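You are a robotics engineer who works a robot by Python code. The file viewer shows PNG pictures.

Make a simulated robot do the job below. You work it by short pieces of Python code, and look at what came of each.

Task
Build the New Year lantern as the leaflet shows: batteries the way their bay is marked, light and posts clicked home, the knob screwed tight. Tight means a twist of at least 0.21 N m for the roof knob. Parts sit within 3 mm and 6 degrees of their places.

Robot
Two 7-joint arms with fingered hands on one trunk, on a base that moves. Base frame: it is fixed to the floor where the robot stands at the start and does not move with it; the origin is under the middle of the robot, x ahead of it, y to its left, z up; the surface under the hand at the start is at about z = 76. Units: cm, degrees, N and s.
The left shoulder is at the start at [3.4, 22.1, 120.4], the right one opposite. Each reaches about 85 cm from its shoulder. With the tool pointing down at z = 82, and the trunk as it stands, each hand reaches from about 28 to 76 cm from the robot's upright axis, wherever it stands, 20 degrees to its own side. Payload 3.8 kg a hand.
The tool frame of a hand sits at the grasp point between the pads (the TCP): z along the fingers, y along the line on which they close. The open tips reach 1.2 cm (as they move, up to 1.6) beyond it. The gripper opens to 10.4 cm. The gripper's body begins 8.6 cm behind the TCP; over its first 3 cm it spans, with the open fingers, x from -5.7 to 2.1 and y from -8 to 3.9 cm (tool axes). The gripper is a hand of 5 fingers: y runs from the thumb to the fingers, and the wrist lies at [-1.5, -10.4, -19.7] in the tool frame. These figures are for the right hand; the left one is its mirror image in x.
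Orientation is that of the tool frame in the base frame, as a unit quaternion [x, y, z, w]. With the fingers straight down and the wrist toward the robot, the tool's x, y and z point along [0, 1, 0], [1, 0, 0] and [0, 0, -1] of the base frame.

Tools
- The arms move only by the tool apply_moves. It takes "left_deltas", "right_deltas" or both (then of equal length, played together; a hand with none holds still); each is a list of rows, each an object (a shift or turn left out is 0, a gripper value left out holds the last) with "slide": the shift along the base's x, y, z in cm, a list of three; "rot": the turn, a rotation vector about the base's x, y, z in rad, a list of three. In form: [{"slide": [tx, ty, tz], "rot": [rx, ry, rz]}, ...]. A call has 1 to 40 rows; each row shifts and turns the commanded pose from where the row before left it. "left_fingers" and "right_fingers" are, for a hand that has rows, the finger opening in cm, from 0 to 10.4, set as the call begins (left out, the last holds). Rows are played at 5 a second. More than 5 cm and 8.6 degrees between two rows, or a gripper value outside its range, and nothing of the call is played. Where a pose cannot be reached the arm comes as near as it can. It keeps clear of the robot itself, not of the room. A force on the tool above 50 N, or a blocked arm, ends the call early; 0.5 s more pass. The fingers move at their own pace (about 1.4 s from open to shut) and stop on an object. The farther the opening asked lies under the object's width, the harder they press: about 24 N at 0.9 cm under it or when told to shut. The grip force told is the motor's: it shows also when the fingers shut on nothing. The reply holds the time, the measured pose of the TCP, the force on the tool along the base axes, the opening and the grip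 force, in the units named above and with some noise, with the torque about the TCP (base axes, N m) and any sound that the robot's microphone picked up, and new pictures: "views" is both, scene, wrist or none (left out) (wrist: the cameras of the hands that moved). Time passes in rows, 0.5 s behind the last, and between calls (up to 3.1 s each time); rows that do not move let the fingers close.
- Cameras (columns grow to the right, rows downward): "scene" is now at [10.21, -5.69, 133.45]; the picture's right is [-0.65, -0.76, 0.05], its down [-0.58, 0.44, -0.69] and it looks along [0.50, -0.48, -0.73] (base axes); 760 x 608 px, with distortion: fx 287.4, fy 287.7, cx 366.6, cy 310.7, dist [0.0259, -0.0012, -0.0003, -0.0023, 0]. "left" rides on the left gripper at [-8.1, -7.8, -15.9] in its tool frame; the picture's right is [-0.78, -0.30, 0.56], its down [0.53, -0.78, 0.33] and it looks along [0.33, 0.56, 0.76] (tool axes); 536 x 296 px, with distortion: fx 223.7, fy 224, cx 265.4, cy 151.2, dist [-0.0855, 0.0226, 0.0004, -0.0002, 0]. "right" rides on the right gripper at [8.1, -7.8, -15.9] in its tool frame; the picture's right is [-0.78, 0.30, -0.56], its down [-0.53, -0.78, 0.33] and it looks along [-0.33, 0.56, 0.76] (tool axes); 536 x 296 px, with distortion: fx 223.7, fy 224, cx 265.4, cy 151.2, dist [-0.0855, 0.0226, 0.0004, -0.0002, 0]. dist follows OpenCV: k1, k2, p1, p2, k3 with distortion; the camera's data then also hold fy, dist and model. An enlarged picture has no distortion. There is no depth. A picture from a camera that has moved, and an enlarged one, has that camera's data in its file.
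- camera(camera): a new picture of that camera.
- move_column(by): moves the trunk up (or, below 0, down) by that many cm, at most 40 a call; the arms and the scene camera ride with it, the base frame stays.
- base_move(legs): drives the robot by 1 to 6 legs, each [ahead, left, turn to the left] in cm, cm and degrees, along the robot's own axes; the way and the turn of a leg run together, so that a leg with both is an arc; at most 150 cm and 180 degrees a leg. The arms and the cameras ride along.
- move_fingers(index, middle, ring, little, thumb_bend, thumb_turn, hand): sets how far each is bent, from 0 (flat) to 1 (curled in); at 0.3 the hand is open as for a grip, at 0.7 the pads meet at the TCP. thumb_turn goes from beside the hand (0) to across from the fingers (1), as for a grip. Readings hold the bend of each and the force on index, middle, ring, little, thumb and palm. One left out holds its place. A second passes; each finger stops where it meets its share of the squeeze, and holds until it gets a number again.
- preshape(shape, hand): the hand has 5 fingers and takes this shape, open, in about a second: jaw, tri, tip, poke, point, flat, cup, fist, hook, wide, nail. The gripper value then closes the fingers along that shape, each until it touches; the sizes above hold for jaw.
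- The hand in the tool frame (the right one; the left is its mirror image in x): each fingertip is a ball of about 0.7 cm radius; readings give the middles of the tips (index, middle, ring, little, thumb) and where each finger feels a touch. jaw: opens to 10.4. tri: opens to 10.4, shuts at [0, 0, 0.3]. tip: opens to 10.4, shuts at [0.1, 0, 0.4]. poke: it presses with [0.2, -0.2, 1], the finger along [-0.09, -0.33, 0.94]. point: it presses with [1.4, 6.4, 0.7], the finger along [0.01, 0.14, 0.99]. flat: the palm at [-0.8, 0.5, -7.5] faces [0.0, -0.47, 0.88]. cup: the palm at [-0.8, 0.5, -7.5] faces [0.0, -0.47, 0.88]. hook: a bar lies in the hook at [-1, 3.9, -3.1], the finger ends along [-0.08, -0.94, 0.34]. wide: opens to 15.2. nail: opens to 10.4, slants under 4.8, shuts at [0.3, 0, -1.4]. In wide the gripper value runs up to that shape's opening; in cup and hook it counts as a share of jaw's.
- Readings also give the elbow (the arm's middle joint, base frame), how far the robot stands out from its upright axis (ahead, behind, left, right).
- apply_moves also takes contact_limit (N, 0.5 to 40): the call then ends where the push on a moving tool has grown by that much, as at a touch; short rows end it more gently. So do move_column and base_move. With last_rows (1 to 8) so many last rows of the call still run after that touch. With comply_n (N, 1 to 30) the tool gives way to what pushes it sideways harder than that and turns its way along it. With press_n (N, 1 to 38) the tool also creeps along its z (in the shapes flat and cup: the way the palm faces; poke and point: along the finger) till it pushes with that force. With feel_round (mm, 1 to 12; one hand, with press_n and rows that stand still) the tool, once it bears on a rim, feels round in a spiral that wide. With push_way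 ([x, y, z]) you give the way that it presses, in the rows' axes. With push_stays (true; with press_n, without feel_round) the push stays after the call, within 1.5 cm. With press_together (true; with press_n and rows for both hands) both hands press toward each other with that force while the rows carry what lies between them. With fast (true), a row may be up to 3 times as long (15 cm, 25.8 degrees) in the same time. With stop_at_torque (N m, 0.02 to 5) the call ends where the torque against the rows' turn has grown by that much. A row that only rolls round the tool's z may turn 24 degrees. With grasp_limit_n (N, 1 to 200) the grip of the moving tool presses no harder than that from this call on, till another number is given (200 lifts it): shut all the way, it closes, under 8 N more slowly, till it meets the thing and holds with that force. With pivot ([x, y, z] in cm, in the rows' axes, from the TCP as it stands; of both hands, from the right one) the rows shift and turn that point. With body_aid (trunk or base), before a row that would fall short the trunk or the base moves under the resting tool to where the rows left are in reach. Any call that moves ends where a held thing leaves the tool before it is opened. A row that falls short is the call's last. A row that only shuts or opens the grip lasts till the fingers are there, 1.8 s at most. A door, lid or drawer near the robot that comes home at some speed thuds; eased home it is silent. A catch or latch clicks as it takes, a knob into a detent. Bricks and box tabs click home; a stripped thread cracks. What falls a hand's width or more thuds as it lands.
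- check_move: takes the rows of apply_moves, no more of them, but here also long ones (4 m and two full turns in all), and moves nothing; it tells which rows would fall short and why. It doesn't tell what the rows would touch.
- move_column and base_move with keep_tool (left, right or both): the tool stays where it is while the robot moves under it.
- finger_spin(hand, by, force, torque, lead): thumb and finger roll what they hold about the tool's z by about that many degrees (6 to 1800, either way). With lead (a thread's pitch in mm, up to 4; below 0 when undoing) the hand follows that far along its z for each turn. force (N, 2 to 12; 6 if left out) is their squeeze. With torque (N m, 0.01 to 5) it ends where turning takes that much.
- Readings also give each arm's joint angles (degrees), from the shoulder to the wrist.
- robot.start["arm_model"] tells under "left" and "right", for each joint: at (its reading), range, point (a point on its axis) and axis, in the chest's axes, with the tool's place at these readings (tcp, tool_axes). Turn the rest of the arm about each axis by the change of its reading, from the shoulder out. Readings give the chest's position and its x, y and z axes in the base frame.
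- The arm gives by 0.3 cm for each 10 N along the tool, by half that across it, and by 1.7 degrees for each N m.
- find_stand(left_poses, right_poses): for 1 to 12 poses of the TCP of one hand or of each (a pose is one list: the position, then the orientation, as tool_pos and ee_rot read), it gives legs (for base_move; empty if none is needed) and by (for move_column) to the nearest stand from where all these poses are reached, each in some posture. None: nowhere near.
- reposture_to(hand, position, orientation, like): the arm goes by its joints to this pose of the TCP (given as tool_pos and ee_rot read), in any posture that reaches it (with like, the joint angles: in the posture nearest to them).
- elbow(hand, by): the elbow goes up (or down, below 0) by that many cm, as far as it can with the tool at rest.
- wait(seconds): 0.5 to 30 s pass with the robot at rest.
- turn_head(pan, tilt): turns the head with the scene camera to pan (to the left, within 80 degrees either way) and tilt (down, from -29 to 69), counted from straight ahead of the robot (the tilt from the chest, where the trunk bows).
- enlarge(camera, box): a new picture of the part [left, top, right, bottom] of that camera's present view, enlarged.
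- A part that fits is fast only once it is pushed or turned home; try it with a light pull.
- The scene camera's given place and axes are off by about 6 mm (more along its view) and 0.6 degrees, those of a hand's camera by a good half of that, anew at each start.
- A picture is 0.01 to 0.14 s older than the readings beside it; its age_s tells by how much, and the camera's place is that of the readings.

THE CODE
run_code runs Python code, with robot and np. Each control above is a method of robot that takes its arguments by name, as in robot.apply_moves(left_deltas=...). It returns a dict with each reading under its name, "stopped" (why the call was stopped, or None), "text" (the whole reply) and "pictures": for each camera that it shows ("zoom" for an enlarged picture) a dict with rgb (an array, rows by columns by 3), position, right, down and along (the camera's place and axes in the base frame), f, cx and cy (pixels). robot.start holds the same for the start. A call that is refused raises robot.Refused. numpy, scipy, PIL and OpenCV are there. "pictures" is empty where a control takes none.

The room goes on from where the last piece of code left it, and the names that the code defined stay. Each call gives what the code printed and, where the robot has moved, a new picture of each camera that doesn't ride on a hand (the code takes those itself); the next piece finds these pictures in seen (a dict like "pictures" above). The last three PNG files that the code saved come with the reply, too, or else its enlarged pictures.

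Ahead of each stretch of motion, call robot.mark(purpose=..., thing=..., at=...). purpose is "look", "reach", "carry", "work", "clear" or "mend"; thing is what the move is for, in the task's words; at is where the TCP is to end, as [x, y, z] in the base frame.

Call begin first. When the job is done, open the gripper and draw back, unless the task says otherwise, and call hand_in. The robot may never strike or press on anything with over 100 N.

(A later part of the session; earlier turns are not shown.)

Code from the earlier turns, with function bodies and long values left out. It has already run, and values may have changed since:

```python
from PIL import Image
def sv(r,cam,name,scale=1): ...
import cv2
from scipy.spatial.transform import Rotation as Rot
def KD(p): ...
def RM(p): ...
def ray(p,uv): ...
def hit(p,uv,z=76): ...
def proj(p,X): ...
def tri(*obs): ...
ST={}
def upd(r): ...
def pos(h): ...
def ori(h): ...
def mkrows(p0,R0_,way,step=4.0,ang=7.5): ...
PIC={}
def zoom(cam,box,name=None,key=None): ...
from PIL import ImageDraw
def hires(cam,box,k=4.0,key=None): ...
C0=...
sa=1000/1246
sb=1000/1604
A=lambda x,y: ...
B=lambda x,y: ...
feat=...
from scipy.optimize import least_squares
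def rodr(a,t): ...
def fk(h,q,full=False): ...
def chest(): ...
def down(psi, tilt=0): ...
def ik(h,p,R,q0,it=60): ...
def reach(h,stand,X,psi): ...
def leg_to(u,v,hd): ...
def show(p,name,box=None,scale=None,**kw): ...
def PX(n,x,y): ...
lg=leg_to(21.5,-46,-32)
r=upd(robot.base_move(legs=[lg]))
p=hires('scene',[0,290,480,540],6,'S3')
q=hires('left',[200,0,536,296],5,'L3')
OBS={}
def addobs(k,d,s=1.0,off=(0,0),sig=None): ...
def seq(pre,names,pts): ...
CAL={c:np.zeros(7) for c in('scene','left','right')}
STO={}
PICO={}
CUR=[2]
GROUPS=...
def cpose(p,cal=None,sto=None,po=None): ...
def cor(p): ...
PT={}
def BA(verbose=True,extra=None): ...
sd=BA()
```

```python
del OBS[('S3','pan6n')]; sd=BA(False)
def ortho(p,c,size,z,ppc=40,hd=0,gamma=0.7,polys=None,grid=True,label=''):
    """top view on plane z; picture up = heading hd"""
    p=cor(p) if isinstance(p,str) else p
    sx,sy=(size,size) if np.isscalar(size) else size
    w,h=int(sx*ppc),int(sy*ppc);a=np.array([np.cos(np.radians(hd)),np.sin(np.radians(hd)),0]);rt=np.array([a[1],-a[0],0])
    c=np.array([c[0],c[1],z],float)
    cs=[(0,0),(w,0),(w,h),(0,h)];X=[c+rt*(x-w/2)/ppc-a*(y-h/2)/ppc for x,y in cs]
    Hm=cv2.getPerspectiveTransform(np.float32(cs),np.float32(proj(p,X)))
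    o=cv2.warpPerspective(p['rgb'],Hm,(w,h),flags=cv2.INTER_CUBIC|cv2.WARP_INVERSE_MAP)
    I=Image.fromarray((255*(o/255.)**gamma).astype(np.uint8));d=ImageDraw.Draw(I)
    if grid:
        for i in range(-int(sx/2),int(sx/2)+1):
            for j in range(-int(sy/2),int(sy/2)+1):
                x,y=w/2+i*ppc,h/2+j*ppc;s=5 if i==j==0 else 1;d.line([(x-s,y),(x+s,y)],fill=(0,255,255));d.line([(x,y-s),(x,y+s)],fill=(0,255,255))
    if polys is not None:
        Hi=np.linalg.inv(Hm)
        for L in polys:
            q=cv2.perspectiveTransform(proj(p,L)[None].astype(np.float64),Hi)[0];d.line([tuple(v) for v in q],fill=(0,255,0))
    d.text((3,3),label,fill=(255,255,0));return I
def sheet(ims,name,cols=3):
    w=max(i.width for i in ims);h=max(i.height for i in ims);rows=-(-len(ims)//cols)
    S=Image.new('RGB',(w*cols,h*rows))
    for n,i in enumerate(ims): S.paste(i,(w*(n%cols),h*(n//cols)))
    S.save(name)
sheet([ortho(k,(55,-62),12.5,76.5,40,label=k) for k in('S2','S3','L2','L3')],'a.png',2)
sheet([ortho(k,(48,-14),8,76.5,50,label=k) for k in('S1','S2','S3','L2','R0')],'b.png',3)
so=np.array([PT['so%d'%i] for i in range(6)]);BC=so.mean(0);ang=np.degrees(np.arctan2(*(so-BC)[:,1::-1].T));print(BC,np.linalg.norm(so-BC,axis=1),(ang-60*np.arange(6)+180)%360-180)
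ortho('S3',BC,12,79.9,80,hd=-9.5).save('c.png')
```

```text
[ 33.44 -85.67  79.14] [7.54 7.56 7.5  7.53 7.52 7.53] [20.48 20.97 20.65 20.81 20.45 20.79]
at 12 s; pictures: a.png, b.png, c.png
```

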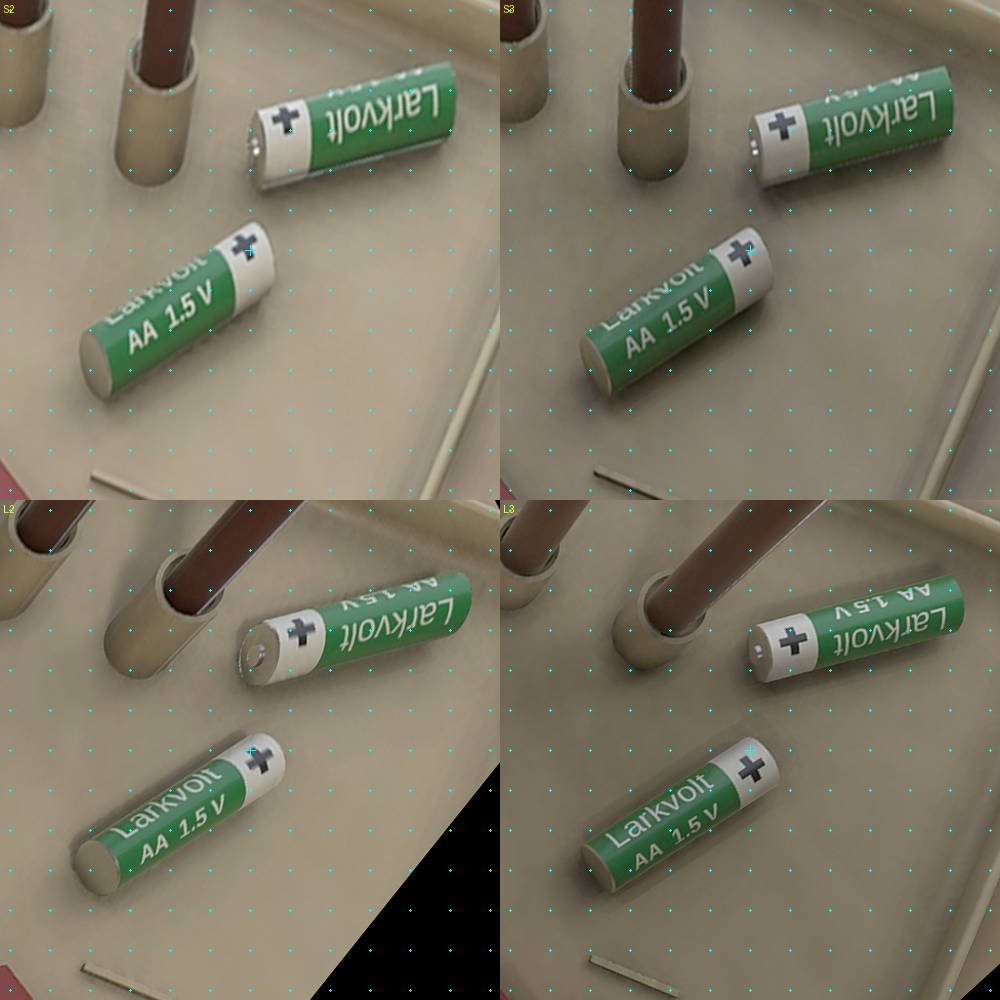

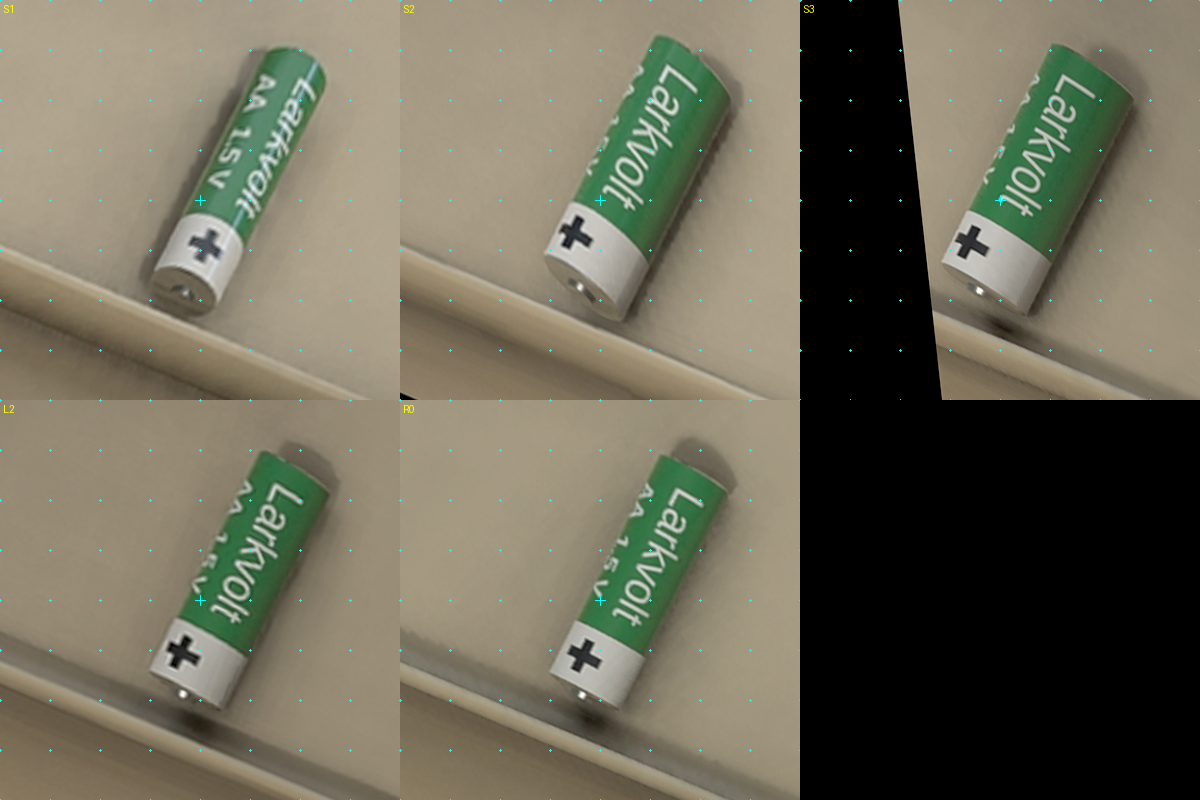

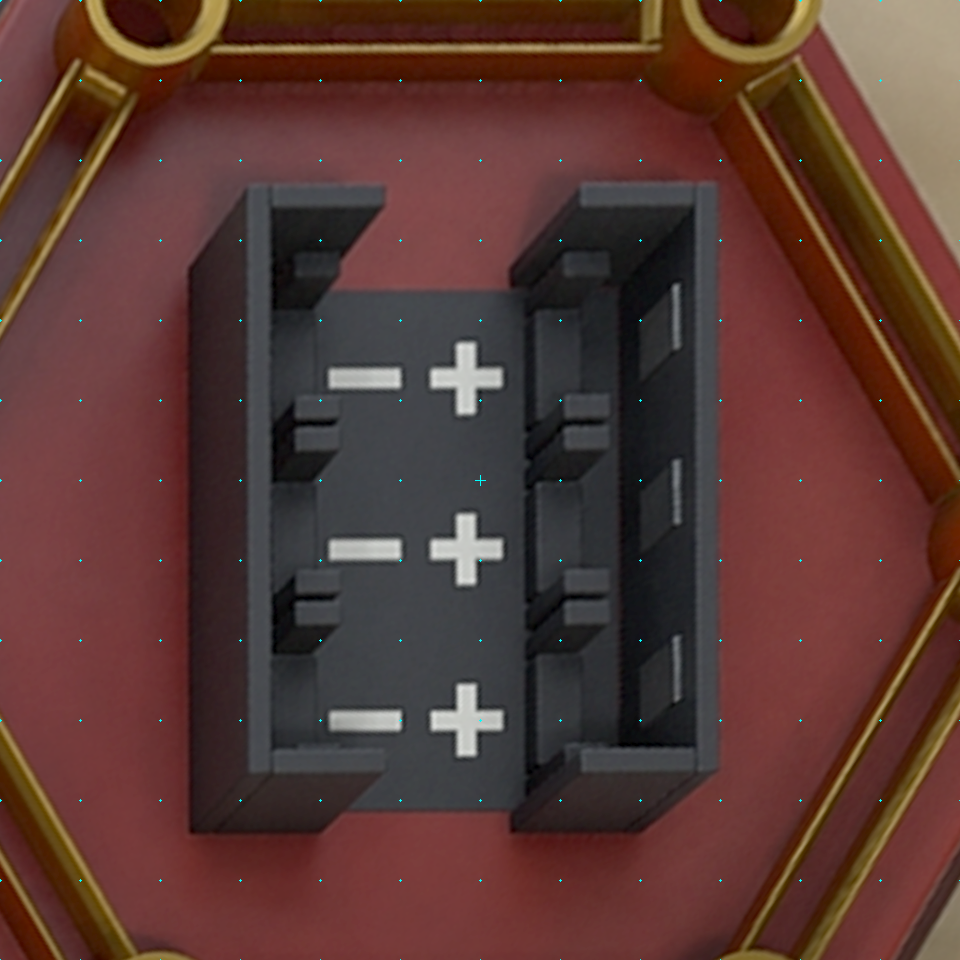

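```python
def psi_of(h):
    y=ori(h).apply([0,1,0]);return np.degrees(np.arctan2(y[1],y[0]))
def chk(h,way,ang=40,step=40):
    rows=mkrows(pos(h),ori(h),way,step=step,ang=ang)
    t=robot.check_move(**{h+'_deltas':rows})['text'];print(len(rows),'rows:',t.split('\n')[0]);return rows
BA_=-9.35; bu=np.array([np.cos(np.radians(BA_)),np.sin(np.radians(BA_)),0]);bv=np.array([-bu[1],bu[0],0])
B1=np.array([48.39,-14.81,76.5]);B2=np.array([53.39,-60.23,76.5]);B3=np.array([58.06,-64.69,76.5])
def at(p,z): return np.array([p[0],p[1],z],float)
w=[(at(B1,88),down(-116.3)),(at(B1,77),None),(at(B1,92),None),(at(BC,92),down(-9.4)),(at(BC,79.5),None),(at(BC,93),None),(at(B2,93),down(33)),(at(B2,77),None),(at(B2,93),None),(at(BC+2.2*bu,90),down(-9.4)),(at(BC+2.2*bu,80),None),(at(BC,93),None),(at(B3,93),down(-165.6)),(at(B3,77),None),(at(B3,93),None),(at(BC-2.2*bu,90),down(-9.4)),(at(BC-2.2*bu,80),None)]
for n in(2,5,11,14,17): chk('left',w[:n])
w=[(at(B3,95),down(14.4)),(at(B3,77),None),(at(B3,92),None),(at(BC,92),down(100)),(at(BC,90),down(170.6)),(at(BC,80),None)]
for n in(2,6): chk('right',w[:n])
```

```text
4 rows: every row is in reach
9 rows: left hand would fall short: row 7, 8 (row 7: joint 4 at its end (1 is at the shoulder); short by 15.7 cm and 23.0 degrees; another posture of the arm reaches the last pose; with body_aid the robot looks for a place from which the rows are in reach)
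17 rows: left hand would fall short: row 7, 8 (row 7: joint 4 at its end (1 is at the shoulder); short by 15.7 cm and 23.0 degrees; another posture of the arm reaches the last pose; with body_aid the robot looks for a place from which the rows are in reach)
23 rows: left hand would fall short: row 7, 8, 23 (row 7: joint 4 at its end (1 is at the shoulder); short by 15.7 cm and 23.0 degrees; the last pose is in reach with the trunk moved by -15.0 cm; with body_aid the robot looks for a place from which the rows are in reach)
29 rows: left hand would fall short: row 7, 8, 23, 24 (row 7: joint 4 at its end (1 is at the shoulder); short by 15.7 cm and 23.0 degrees; another posture of the arm reaches the last pose; with body_aid the robot looks for a place from which the rows are in reach)
3 rows: every row is in reach
10 rows: every row is in reach
at 12 s; pictures: scene
```

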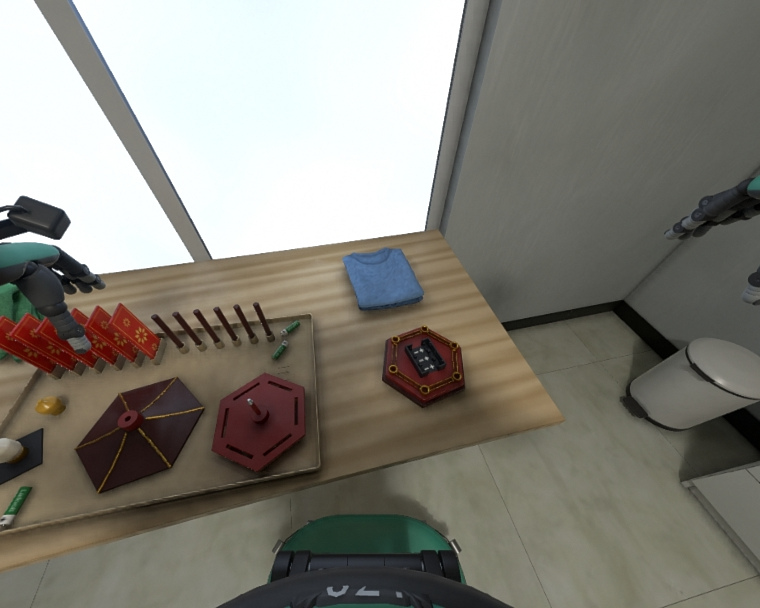

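```python
from scipy.interpolate import PchipInterpolator
from scipy.spatial.transform import Slerp
def path(h,way,step=4.2,ang=7.8,rad=4.0,p0=None,R0=None):
    """way: list of (pos, Rot or None); corners are rounded; eased ends"""
    P=[pos(h) if p0 is None else np.array(p0,float)];Rs=[ori(h) if R0 is None else R0]
    for w in way: P.append(np.array(w[0],float));Rs.append(w[1] if w[1] is not None else Rs[-1])
    ds=[max(np.linalg.norm(P[i+1]-P[i]),np.degrees((Rs[i+1]*Rs[i].inv()).magnitude())*step/ang,1e-4) for i in range(len(way))]
    s=np.r_[0,np.cumsum(ds)];P=np.array(P);sl=Slerp(s,Rot.concatenate(Rs))
    def X(t):
        for i in range(1,len(s)-1):
            r=min(rad,ds[i-1]/2,ds[i]/2)
            if abs(t-s[i])<r:
                a=P[i]-(P[i]-P[i-1])*r/ds[i-1];b=P[i]+(P[i+1]-P[i])*r/ds[i];u=(t-s[i]+r)/(2*r)
                return (1-u)**2*a+2*u*(1-u)*P[i]+u*u*b
        return np.array([np.interp(t,s,P[:,k]) for k in range(3)])
    n=max(1,int(np.ceil(s[-1]/step)))
    if n>=3:
        n=int(np.ceil(s[-1]/step+1.3));w=np.ones(n);w[0]=.55;w[-1]=.35;w[-2]=.8
    else: w=np.ones(n)
    T=np.r_[0,np.cumsum(w)]/w.sum()*s[-1];T[-1]=s[-1]
    return [{'slide':[float(x) for x in X(T[i+1])-X(T[i])],'rot':[float(x) for x in (sl(T[i+1])*sl(T[i]).inv()).as_rotvec()]} for i in range(n)]
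def brief(r,h):
    print('t',r['time'],h,'pos',pos(h),'psi %.1f'%psi_of(h),'z',ori(h).apply([0,0,1]).round(3),'F',r[h+'_contact_force'],'T',r[h+'_torque'],'w',r[h+'_grip_width'],'gf',r[h+'_grip_force'],'ff',r[h+'_finger forces'],'| stopped:',r['stopped'])
    for L in r['text'].split('\n'):
        k=L.split(':')[0]
        if k not in ST or k in('sound','heard'): print('   >',L)
        elif not(k.startswith(('left','right')) or k in('time','trunk travel left (down, up)','robot x, y, heading','stands out','chest position','chest axes','head pan, tilt','stopped')): print('   >',L)
def go(h,way,fingers=None,step=4.2,ang=7.8,rad=4.0,check=True,tail=0,**kw):
    rows=path(h,way,step,ang,rad)+[{'slide':[0,0,0]}]*tail
    assert len(rows)<=40,len(rows)
    if check:
        t=robot.check_move(**{h+'_deltas':rows})['text'].split('\n')[0]
        if 'every row' not in t: print('NOT MOVED:',t);raise SystemExit(t)
    if fingers is not None: kw[h+'_fingers']=float(fingers)
    r=upd(robot.apply_moves(**{h+'_deltas':rows},**kw));brief(r,h);return r
def mark(p,t,a): robot.mark(purpose=p,thing=t,at=[round(float(x),1) for x in a])
mark('reach','first battery',at(B1,76.9))
r=upd(robot.preshape(shape='tip',hand='left'));brief(r,'left');print(ST['left_fingertips'],ST['left_bend'])
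r=go('left',[(at(B1,99),down(-100)),(at(B1,87),down(-116.3))],fingers=3.4,rad=8);print(ST['left_fingertips'],ST['left_bend'],ST['left_joint angles'])
q=hires('left',[100,0,536,296],4,'L4'); show(q,'a.png')
p=hires('scene',[0,330,130,540],6,'S4'); show(p,'b.png')
```

```text
t 12.5 left pos [ 54.65 -39.56 102.1 ] psi -7.3 z [ 0. -0. -1.] F [0.0, -0.4, 0.1] T [-0.05, 0.01, 0.0] w 10.34 gf 0.2 ff [0.1, 0.1, 0.0, 0.1, 0.0, 0.1] | stopped: None
[[-0.08, 5.71, 0.31], [0.88, -0.39, -4.55], [2.51, -0.68, -5.34], [3.59, -0.86, -5.72], [-0.01, -5.94, 0.22]] [0.3, 0.92, 0.93, 0.93, 0.3, 0.97]
t 16.4 left pos [ 48.52 -14.94  87.15] psi -116.3 z [ 0. -0. -1.] F [0.3, 0.1, -0.8] T [-0.02, 0.02, -0.04] w 3.33 gf 0.1 ff [0.0, 0.0, 0.1, 0.0, 0.0, 0.0] | stopped: None
[[0.0, 2.36, 0.39], [0.95, -0.44, -4.73], [2.54, -0.67, -5.49], [3.55, -0.88, -6.18], [0.0, -2.52, 0.39]] [0.56, 0.93, 0.95, 0.96, 0.56, 1.0] [79.4, 109.9, -103.8, 85.9, 133.2, -79.4, -122.9]
a.png box [0, 0, 1906, 1284] scale 0.630
b.png box [0, 0, 771, 1219] scale 0.820
at 16 s; pictures: scene, a.png, b.png
```

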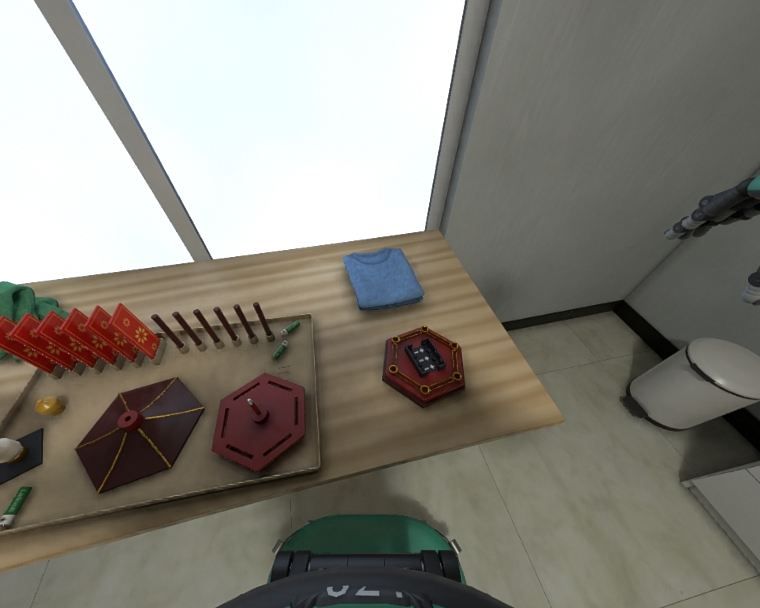

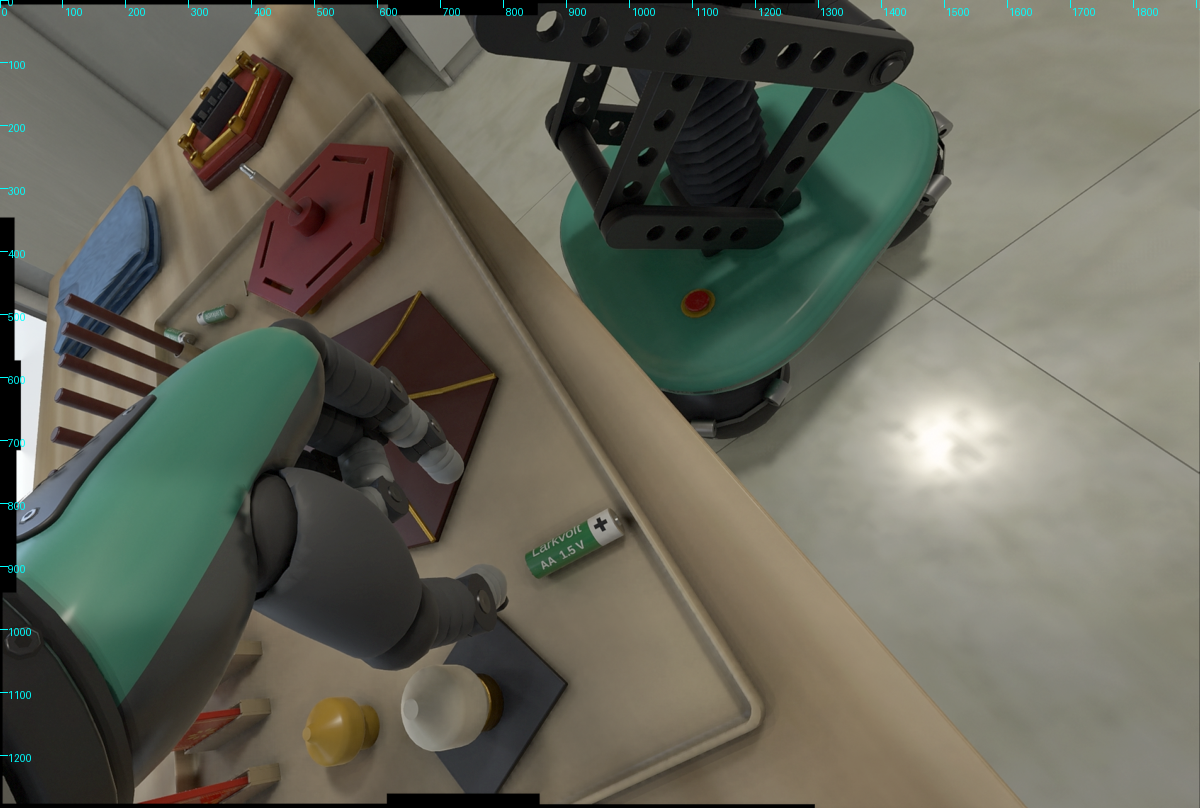

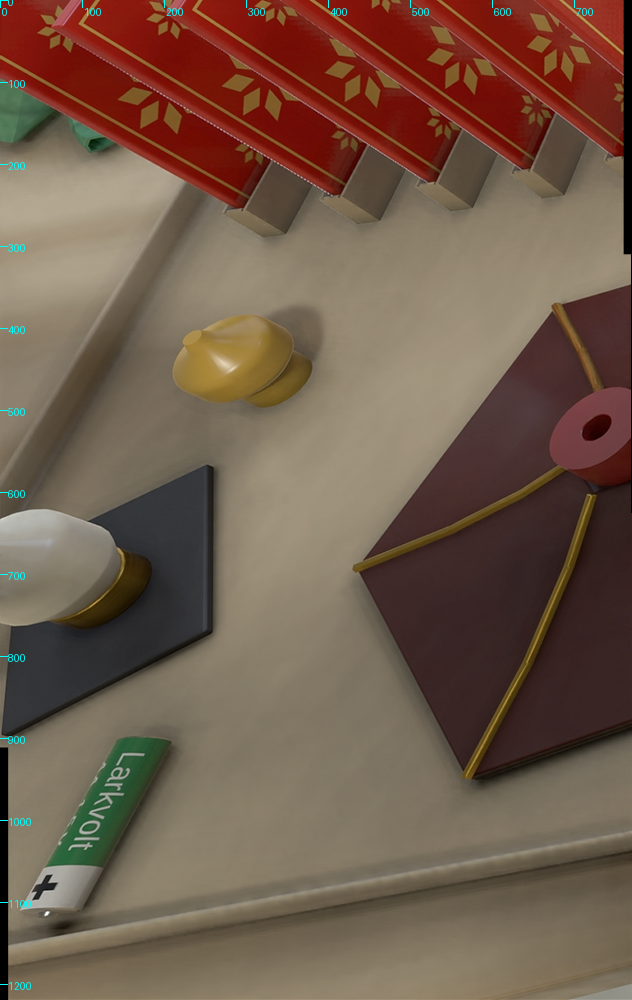

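```python
CS={}
def patches(items,name,half=25,sc=4,cols=6):
    ims=[];CS[name[0]]=[]
    for k,f in items:
        p=cor(k);uv=proj(p,PT[f])[0]
        M=np.array([[sc,0,sc*(half-uv[0])],[0,sc,sc*(half-uv[1])]],float)
        o=cv2.warpAffine(p['rgb'],M,(2*half*sc,2*half*sc),flags=cv2.INTER_CUBIC)
        I=Image.fromarray((255*(o/255.)**0.65).astype(np.uint8));d=ImageDraw.Draw(I);c=half*sc
        for a,b in[((c-9,c),(c-3,c)),((c+3,c),(c+9,c)),((c,c-9),(c,c-3)),((c,c+3),(c,c+9))]: d.line([a,b],fill=(0,255,255))
        d.text((3,3),k+' '+f,fill=(0,255,0));d.rectangle([0,0,2*c-1,2*c-1],outline=(255,255,255));ims.append(I);CS[name[0]].append((k,f,uv,half,sc,cols))
    sheet(ims,name,cols)
def pick(n,pts,sig=0.8):
    """pts: sheet pixel coordinates"""
    _,_,_,half,sc,cols=CS[n][0];w=2*half*sc
    for x,y in pts:
        k,f,uv,*_=CS[n][int(y//w)*cols+int(x//w)]
        OBS[(k,f)]=(uv+(np.array([x%w,y%w])-w/2)/sc,sig)
PT['b1nub']=np.array([46.1,-13.68,76.5])
patches([('L4',f) for f in['roofD','roofE','roofF','lightA','knobtop','bulbtop','stud','ceilA','ceilB','ceilC','ceilD','ceilF','post6','post5','post4','post3','post2','b1nub']]+[('S4',f) for f in['knobtop','roofA','roofF','roofhole','lightC','b1nub']]+[(k,'b1nub') for k in('S1','S2','L2','R0')]+[('L2','bulbtop'),('L3','bulbtop')],'a.png')
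```

```text
at 16 s; pictures: a.png
```

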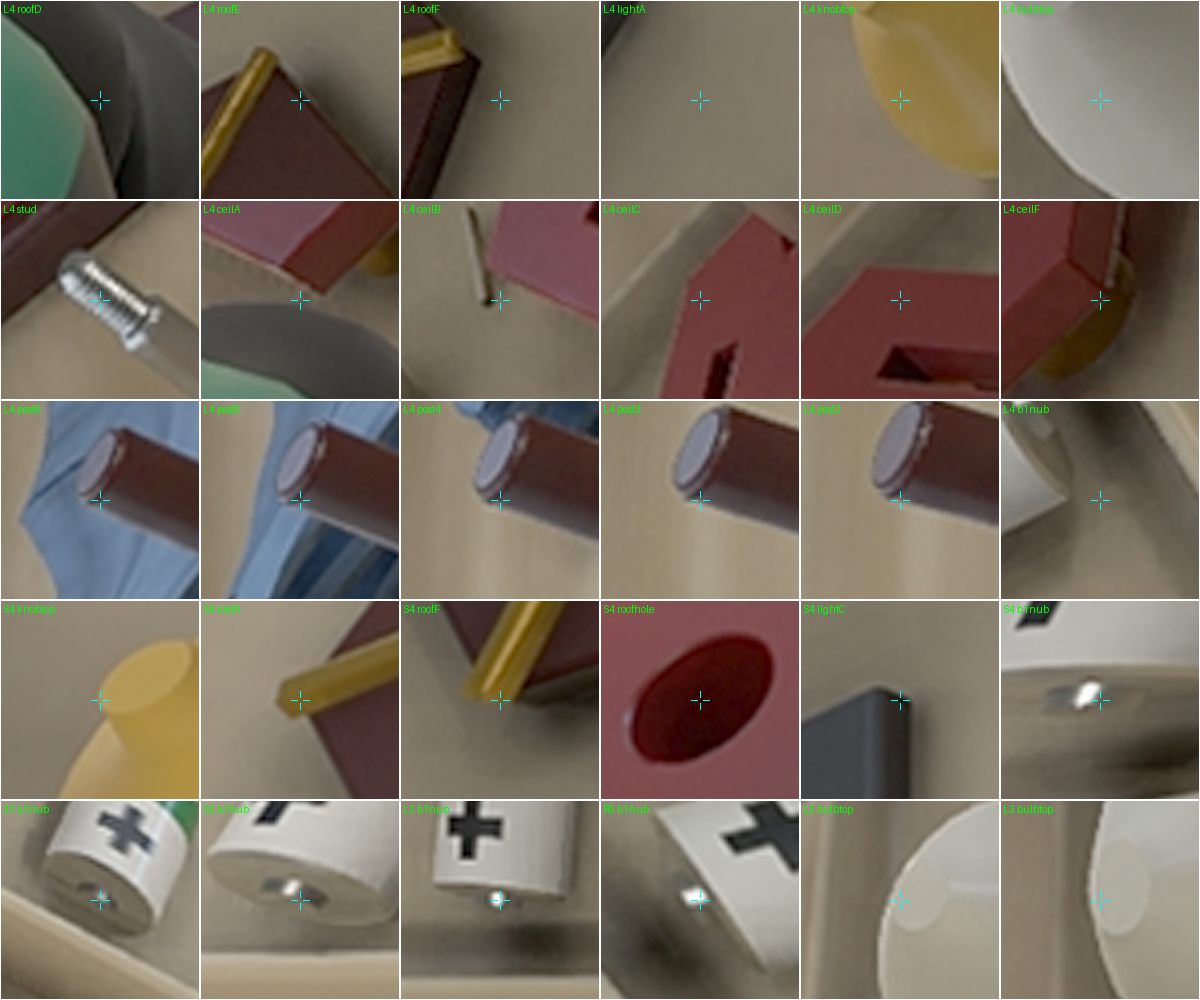

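```python
pick('a',[(265,55),(452,42),(73,268),(281,266),(490,275),(688,283),(866,268),(1070,262),(99,462),(299,462),(497,456),(697,451),(897,444),(147,677),(285,698),(488,692),(703,698),(878,690),(921,893),(1121,888)],1.0)
addobs('L4',{'lightA':(566,683),'knobtop':(307,734),'bulbtop':(411,710),'roofA':(434,541)},1200/1906)
sd=BA()
for f in['lightA','knobtop','bulbtop','roofhole','post1','so0','stud','ceilA','ceilB','ceilC','ceilD','ceilE','ceilF']: print(f,PT[f],sd[f])
sheet([ortho(k,(48,-14),8,76.5,50,label=k) for k in('S1','S2','S4','L2','R0','L4')],'b.png',3)
```

```text
scene [ 0.25 -0.1   0.11  0.14 -0.67  0.8   0.14] sd [0.1  0.09 0.07 0.12 0.2  0.23 0.2 ]
left [ 0.26  0.02  0.02  0.24 -0.03 -0.71 -0.03] sd [0.09 0.08 0.1  0.15 0.11 0.2  0.17]
right [-0.04 -0.12  0.07 -0.15  0.11 -0.34 -0.08] sd [0.16 0.16 0.1  0.19 0.17 0.24 0.2 ]
stands {0: array([-0.08, -0.08,  0.05]), 1: array([-0.01,  0.07, -0.01])}
C0 rms 1.3 off [ 0.01 -0.    0.    0.   -0.   -0.  ] []
L2 rms 1.8 off [-0.   -0.01  0.02  0.    0.01  0.01] []
L3 rms 1.0 off [-0.01  0.01 -0.01 -0.   -0.01 -0.02] []
L4 rms 1.0 off [-0.   -0.01 -0.02 -0.    0.    0.01] []
R0 rms 2.4 off [ 0.  0. -0. -0.  0. -0.] [('knobtop', 6.8)]
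S1 rms 1.1 off [ 0.01  0.   -0.   -0.   -0.   -0.  ] []
S2 rms 2.1 off [-0.01  0.   -0.02 -0.   -0.    0.  ] []
S3 rms 1.7 off [ 0.01 -0.01  0.01  0.01  0.    0.01] []
S4 rms 0.8 off [-0.02  0.02  0.01 -0.01 -0.   -0.01] []
lightA [ 53.34 -11.8   76.49] [0.06 0.05 0.27]
knobtop [ 63.68 -19.3   80.46] [0.07 0.06 0.27]
bulbtop [ 57.1  -14.43  82.28] [0.05 0.05 0.26]
roofhole [ 50.81 -32.62  81.27] [0.06 0.05 0.26]
post1 [ 65.04 -42.21  88.73] [0.08 0.06 0.26]
so0 [ 40.13 -82.98  79.66] [0.14 0.17 0.29]
stud [ 40.14 -51.83  85.63] [0.07 0.08 0.26]
ceilA [ 47.51 -46.24  78.08] [0.07 0.07 0.27]
ceilB [ 48.76 -55.55  77.97] [0.08 0.09 0.27]
ceilC [ 41.33 -61.07  78.08] [0.1  0.12 0.27]
ceilD [ 32.71 -57.48  78.05] [0.1  0.11 0.27]
ceilE [ 31.68 -48.31  77.49] [0.09 0.09 0.3 ]
ceilF [ 39.01 -42.63  78.01] [0.07 0.07 0.26]
at 16 s; pictures: b.png
```

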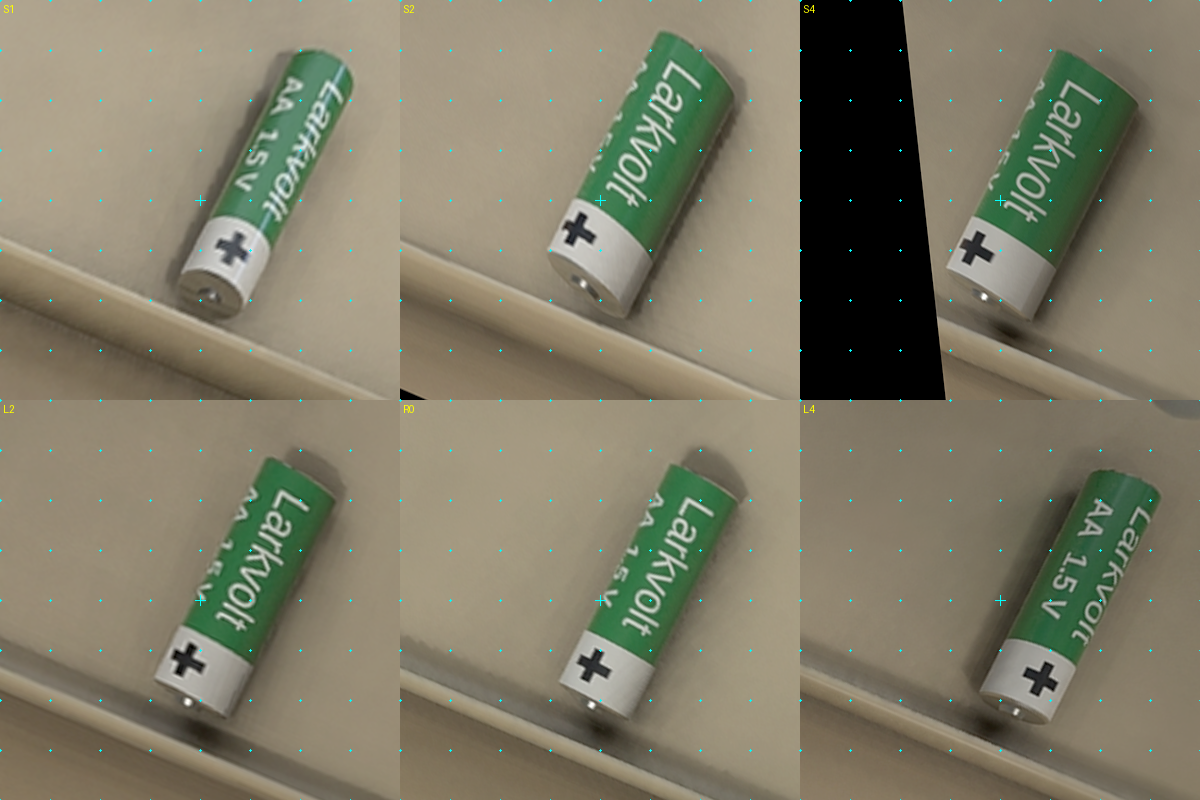

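```python
from scipy.ndimage import map_coordinates,gaussian_filter1d
def unit(v): v=np.array(v,float);return v/np.linalg.norm(v)
def hdg(a,pitch=0): return np.array([np.cos(np.radians(a))*np.cos(np.radians(pitch)),np.sin(np.radians(a))*np.cos(np.radians(pitch)),np.sin(np.radians(pitch))])
def basis(ax):
    e1=unit(np.cross(ax,[0,0,1.] if abs(ax[2])<0.9 else [0,1.,0]));return e1,np.cross(ax,e1)
def circ(c,ax,r,n=24,a0=0,a1=360,e=None):
    e1,e2=e or basis(unit(ax));t=np.radians(np.linspace(a0,a1,n))[:,None];return np.array(c)+r*(np.cos(t)*e1+np.sin(t)*e2)
def seg(a,b,n=12,m=0.08): return np.array(a)+np.linspace(m,1-m,n)[:,None]*(np.array(b)-np.array(a))
def cylview(o,c,ax,r):
    w=o-c;w=w-ax*(w@ax);d=np.linalg.norm(w);e1=w/d;e2=np.cross(ax,e1);return e1,e2,np.degrees(np.arccos(min(0.999,r/d)))
def cyl(o,a,b,r,rings=(),ends=(1,1),n=14):
    a=np.array(a,float);b=np.array(b,float);ax=unit(b-a);e1,e2,al=cylview(o,a,ax,r);out=[]
    for s in(1,-1):
        off=r*(np.cos(np.radians(al))*e1+s*np.sin(np.radians(al))*e2);out.append(seg(a+off,b+off,n))
    for t in list(rings)+[x for x,y in zip((0,1),ends) if y]: out.append(circ(a+t*(b-a),ax,r,12,-al+12,al-12,(e1,e2)))
    return out
def pj(p,X):
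    c=(np.atleast_2d(X)-p['position'])@np.array([p['right'],p['down'],p['along']]).T;return c[:,:2]/c[:,2:]*p['f']+[p['cx'],p['cy']]
def efit(model,x0,pics,prior=None,radii=(8,5,3,2),minmag=3.0,keep=None,verbose=True):
    """model(x,pic)->list of polylines"""
    x=np.array(x0,float);x0=x.copy();pics=[cor(p) if isinstance(p,str) else p for p in pics]
    ims=[cv2.GaussianBlur((255*(p['rgb']/255.)**0.6).astype(np.float32),(0,0),0.8) for p in pics]
    for R in radii:
        tg=[]
        for p,im in zip(pics,ims):
            cs=[pj(p,c) for c in model(x,p)];uv=np.vstack(cs);T=np.vstack([np.gradient(c,axis=0) for c in cs]);T/=np.linalg.norm(T,axis=1)[:,None]+1e-9;N=T[:,::-1]*[1,-1]
            s=np.arange(-R-1,R+1.01,0.25);prof=0
            for dt in(-1.5,0,1.5):
                Q=uv[:,None]+s[None,:,None]*N[:,None]+dt*T[:,None]
                prof=prof+np.stack([map_coordinates(im[...,c],[Q[...,1],Q[...,0]],order=1,mode='nearest') for c in range(3)],-1)/3
            g=np.linalg.norm(gaussian_filter1d(prof,2,axis=1,order=1,mode='nearest'),axis=2)*4
            pk=np.zeros_like(g,bool);pk[:,1:-1]=(g[:,1:-1]>=g[:,:-2])&(g[:,1:-1]>g[:,2:])
            sc=np.where(pk,np.minimum(g,25)*np.exp(-0.5*(s/(0.8*R))**2),0);j=sc.argmax(1);mag=np.where(sc.max(1)>0,g[np.arange(len(j)),j],0)
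            w=(mag>minmag)*np.minimum(1,mag/10)*((uv[:,0]>3)&(uv[:,1]>3)&(uv[:,0]<im.shape[1]-3)&(uv[:,1]<im.shape[0]-3))
            if keep is not None: w=w*keep(p,np.vstack(model(x,p)),uv)
            tg.append((uv+s[j][:,None]*N,N,w))
        def res(x):
            o=[((np.vstack([pj(p,c) for c in model(x,p)])-t)*N).sum(1)*w for p,(t,N,w) in zip(pics,tg)]
            if prior is not None:o.append((x-x0)/np.array(prior))
            return np.concatenate(o)
        s_=least_squares(res,x,loss='cauchy',f_scale=max(0.6,R/5),x_scale='jac',max_nfev=15);x=s_.x
    if verbose: e=np.abs(res(x));print('fit',x.round(3),'med px %.2f'%np.median(e[e>0]),'n',int((e>0).sum()))
    return x
def over(p,curves,size=400,pad=25,label='',gamma=0.65,dots=True):
    p=cor(p) if isinstance(p,str) else p
    cs=[pj(p,c) for c in curves];A=np.vstack(cs);c=(A.min(0)+A.max(0))/2;half=(A.max(0)-A.min(0)).max()/2+pad;s=size/2/half
    M=np.array([[s,0,s*(half-c[0])],[0,s,s*(half-c[1])]]);o=cv2.warpAffine(p['rgb'],M,(size,size),flags=cv2.INTER_CUBIC)
    I=Image.fromarray((255*(o/255.)**gamma).astype(np.uint8));d=ImageDraw.Draw(I)
    for L in cs:
        L=(L-c+half)*s
        if dots:
            for x,y in L: d.ellipse([x-1,y-1,x+1,y+1],fill=(0,255,255))
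        else: d.line([tuple(v) for v in L],fill=(0,255,255))
    d.text((3,3),label,fill=(0,255,0));return I
BL=4.93;BR=0.715
def batm(x,p):  # centre xyz, heading of plus end, pitch
    d=hdg(x[3],x[4]);return cyl(p['position'],x[:3]-d*BL/2,x[:3]+d*BL/2,BR,rings=(0.76,))
ks=['S1','S2','S4','L2','R0','L4'];xb1=efit(batm,[48.1,-15.2,76.95,153.7,0],ks,prior=[1,1,1,5,0.1],radii=(12,8,5,3,2))
k2=['S2','S3','L2','L3'];xb2=efit(batm,[53.05,-60.3,76.95,-56.9,0],k2,prior=[1,1,1,5,0.1]);xb3=efit(batm,[57.7,-64.7,76.95,104.4,0],k2,prior=[1,1,1,5,0.1])
sheet([over(k,batm(xb1,cor(k)),300,label=k) for k in ks[2:]]+[over(k,batm(x,cor(k)),300,label=k) for x in(xb2,xb3) for k in k2],'a.png',4)
```

```text
fit [ 48.01 -15.16  76.88 153.66   1.92] med px 0.68 n 384
fit [ 52.91 -60.26  77.08 -56.7   -1.48] med px 0.53 n 261
fit [ 57.52 -64.58  77.12 105.24   1.4 ] med px 0.51 n 260
at 16 s; pictures: a.png
```

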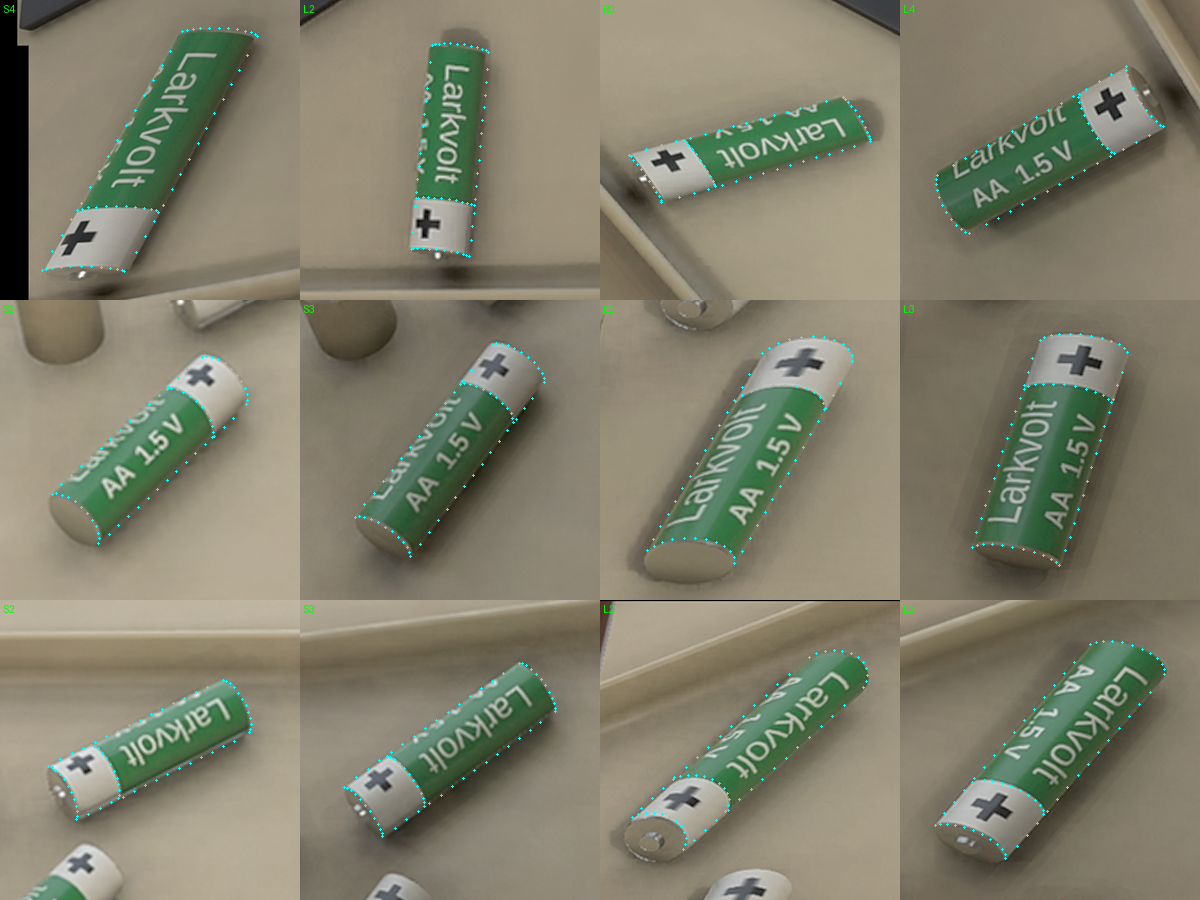

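```python
def efit(model,x0,pics,prior=None,radii=(8,5,3,2),minmag=3.0,keep=None,verbose=True):
    x=np.array(x0,float);x0=x.copy();pics=[cor(p) if isinstance(p,str) else p for p in pics]
    ims=[cv2.GaussianBlur((255*(p['rgb']/255.)**0.6).astype(np.float32),(0,0),0.8) for p in pics]
    for R in radii:
        tg=[]
        for p,im in zip(pics,ims):
            cs=[pj(p,c) for c in model(x,p)];uv=np.vstack(cs);T=np.vstack([np.gradient(c,axis=0) for c in cs]);T/=np.linalg.norm(T,axis=1)[:,None]+1e-9;N=T[:,::-1]*[1,-1]
            s=np.arange(-R-1,R+1.01,0.25);prof=0
            for dt in(-1.5,0,1.5):
                Q=uv[:,None]+s[None,:,None]*N[:,None]+dt*T[:,None]
                prof=prof+np.stack([map_coordinates(im[...,c],[Q[...,1],Q[...,0]],order=1,mode='nearest') for c in range(3)],-1)/3
            g=np.linalg.norm(gaussian_filter1d(prof,2,axis=1,order=1,mode='nearest'),axis=2)*4
            pk=np.zeros_like(g,bool);pk[:,1:-1]=(g[:,1:-1]>=g[:,:-2])&(g[:,1:-1]>g[:,2:])
            sc=np.where(pk,np.minimum(g,25)*np.exp(-0.5*(s/(0.8*R))**2),0);j=sc.argmax(1);mag=np.where(sc.max(1)>0,g[np.arange(len(j)),j],0)
            w=(mag>minmag)*np.minimum(1,mag/10)*((uv[:,0]>3)&(uv[:,1]>3)&(uv[:,0]<im.shape[1]-3)&(uv[:,1]<im.shape[0]-3))
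            if keep is not None: w=w*keep(p,np.vstack(model(x,p)),uv)
            tg.append((uv+s[j][:,None]*N,N,w))
        c=max(0.8,R/4)
        def raw(x): return np.concatenate([((np.vstack([pj(p,c_) for c_ in model(x,p)])-t)*N).sum(1)*w for p,(t,N,w) in zip(pics,tg)])
        def res(x):
            e=raw(x);o=0.5*np.sign(e)*c*np.sqrt(np.log1p((e/c)**2))
            return o if prior is None else np.r_[o,(x-x0)/np.array(prior)]
        s_=least_squares(res,x,x_scale='jac',max_nfev=20,diff_step=None);x=s_.x
    if verbose:
        e=np.abs(raw(x));sd=np.sqrt(np.diag(np.linalg.pinv(s_.jac.T@s_.jac)))
        print('fit',' '.join('%.2f'%v for v in x),'| sd',' '.join('%.2f'%v for v in sd),'| med px %.2f'%np.median(e[e>0]),'n',int((e>0).sum()))
    return x
def batm2(x,p):
    d=hdg(x[3],0);return cyl(p['position'],x[:3]-d*x[4]/2,x[:3]+d*x[4]/2,x[5],rings=(x[6],))
for xb,kk in((xb1,ks),(xb2,k2),(xb3,k2)): efit(batm2,np.r_[xb[:4],4.93,.715,.76],kk,prior=[1,1,1,5,.2,.05,.05],radii=(4,3,2))
B1=np.array([48.02,-15.16,76.95])
r=go('left',[(at(B1,78.6),down(-116.3))],step=3)
d=at(B1,76.7)-pos('left')
r=upd(robot.apply_moves(left_deltas=[{'slide':list(d/10)}]*10,contact_limit=2.0));brief(r,'left');print(ST['left_fingertips'])
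```

```text
fit 48.00 -15.17 76.91 153.04 4.82 0.71 0.76 | sd 0.01 0.01 0.01 0.31 0.01 0.01 0.00 | med px 0.50 n 381
fit 52.94 -60.28 77.09 -56.66 4.84 0.69 0.76 | sd 0.01 0.01 0.02 0.28 0.02 0.01 0.00 | med px 0.55 n 255
fit 57.50 -64.58 77.16 104.57 4.83 0.69 0.76 | sd 0.02 0.02 0.03 0.31 0.02 0.01 0.00 | med px 0.51 n 256
t 17.8 left pos [ 47.8  -15.03  78.42] psi -116.3 z [-0. -0. -1.] F [-0.8, -0.3, -0.7] T [0.02, 0.0, 0.01] w 3.33 gf 0.1 ff [0.1, 0.0, 0.0, 0.0, 0.0, 0.0] | stopped: None
t 19.7 left pos [ 47.99 -14.98  77.73] psi -116.3 z [-0. -0. -1.] F [0.3, 0.6, 1.2] T [-0.03, 0.01, -0.01] w 3.33 gf 0.1 ff [0.8, 0.0, 0.1, 0.0, 0.0, 0.0] | stopped: stopped in row 7 (left hand): the force on the tool changed by as much as was asked; the commanded pose now lies on the row's line, as far along as the tool got
   > stopped in row 7 (left hand): the force on the tool changed by as much as was asked; the commanded pose now lies on the row's line, as far along as the tool got
[[0.0, 2.36, 0.39], [0.95, -0.44, -4.73], [2.54, -0.67, -5.49], [3.55, -0.88, -6.18], [0.0, -2.52, 0.39]]
at 20 s; pictures: scene
```

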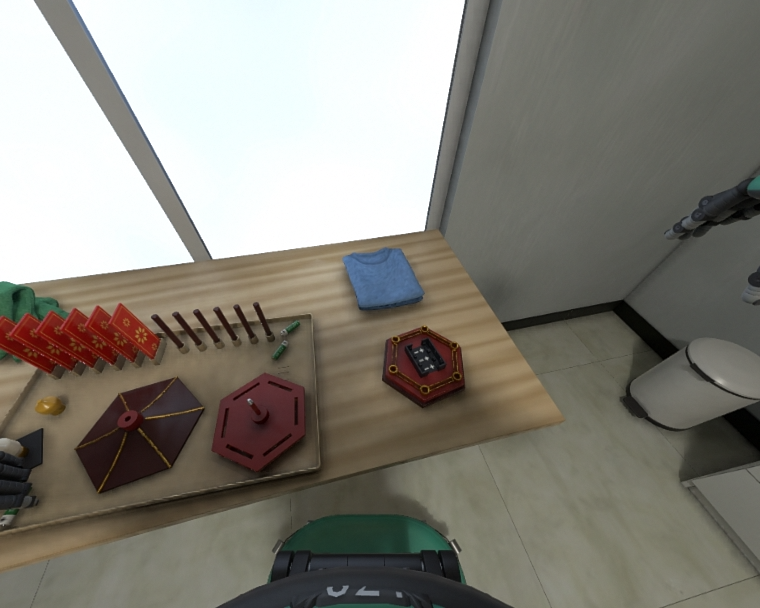

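```python
print(r['text'])
q=hires('left',[200,100,420,296],5,'L5')
def tool(h): return pos(h),ori(h)
def t2w(h,X): return pos(h)+ori(h).apply(np.array(X,float))
def w2t(h,X): return ori(h).inv().apply(np.array(X,float)-pos(h))
def tipcirc(h,p,idx=(0,4)):
    out=[]
    for i in idx:
        c=t2w(h,ST[h+'_fingertips'][i]);out.append(circ(c,unit(c-p['position']),0.7,25))
    return out
c=cor('L5');show(c,'a.png',lines=[pj(c,x) for x in tipcirc('left',c)+batm([48,-15.17,76.91,153.5,0],c)])
```

```text
time: 19.7
left_tool_pos: [47.99, -14.98, 77.73]
left_ee_rot: [0.974, -0.228, 0.0, 0.001]
left_contact_force: [0.3, 0.6, 1.2]
left_torque: [-0.03, 0.01, -0.01]
left_grip_width: 3.33
left_grip_force: 0.1
left_shape: tip
left_bend: [0.56, 0.93, 0.95, 0.96, 0.56, 1.0]
left_finger forces: [0.8, 0.0, 0.1, 0.0, 0.0, 0.0]
left_fingertips: [[0.0, 2.36, 0.39], [0.95, -0.44, -4.73], [2.54, -0.67, -5.49], [3.55, -0.88, -6.18], [0.0, -2.52, 0.39]]
left_touch: [[-0.36, 2.61, 1.35], -, -, -, -]
left_joint angles: [76.8, 98.7, -119.1, 76.7, 144.1, -67.4, -135.1]
left_elbow: [30.08, -8.17, 119.43]
right_tool_pos: [13.59, -109.18, 108.81]
right_ee_rot: [0.876, 0.483, 0.0, 0.0]
right_contact_force: [0.5, 0.0, -0.1]
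right_torque: [-0.01, 0.0, -0.02]
right_grip_width: 10.37
right_grip_force: 0.1
right_shape: jaw
right_bend: [0.3, 0.3, 0.3, 0.3, 0.3, 0.97]
right_finger forces: [0.0, 0.0, 0.0, 0.0, 0.0, 0.0]
right_fingertips: [[0.61, 5.8, 0.24], [-1.1, 5.86, 0.31], [-2.81, 5.96, 0.02], [-4.3, 5.67, -1.94], [0.01, -5.89, 0.2]]
right_joint angles: [13.6, 53.5, 29.7, 119.7, 60.3, -102.0, 8.3]
right_elbow: [-16.42, -94.8, 105.04]
left joints allow a turn about the tool's z of: [80.0, -120.0]
trunk travel left (down, up): [-27.9, 17.7]
robot x, y, heading: [1.44, -51.31, -32.6]
stands out: [49.1, 37.5, 72.1, 53.4]
chest position: [0.87, -50.64, 120.71]
chest axes: [[0.8424, -0.5322, -0.0838], [0.5341, 0.8454, 0.0001], [0.0708, -0.0448, 0.9965]]
head pan, tilt: [0.0, 45.1]
stopped in row 7 (left hand): the force on the tool changed by as much as was asked; the commanded pose now lies on the row's line, as far along as the tool got
a.png box [0, 0, 1193, 1041] scale 0.961
at 20 s; pictures: a.png
```

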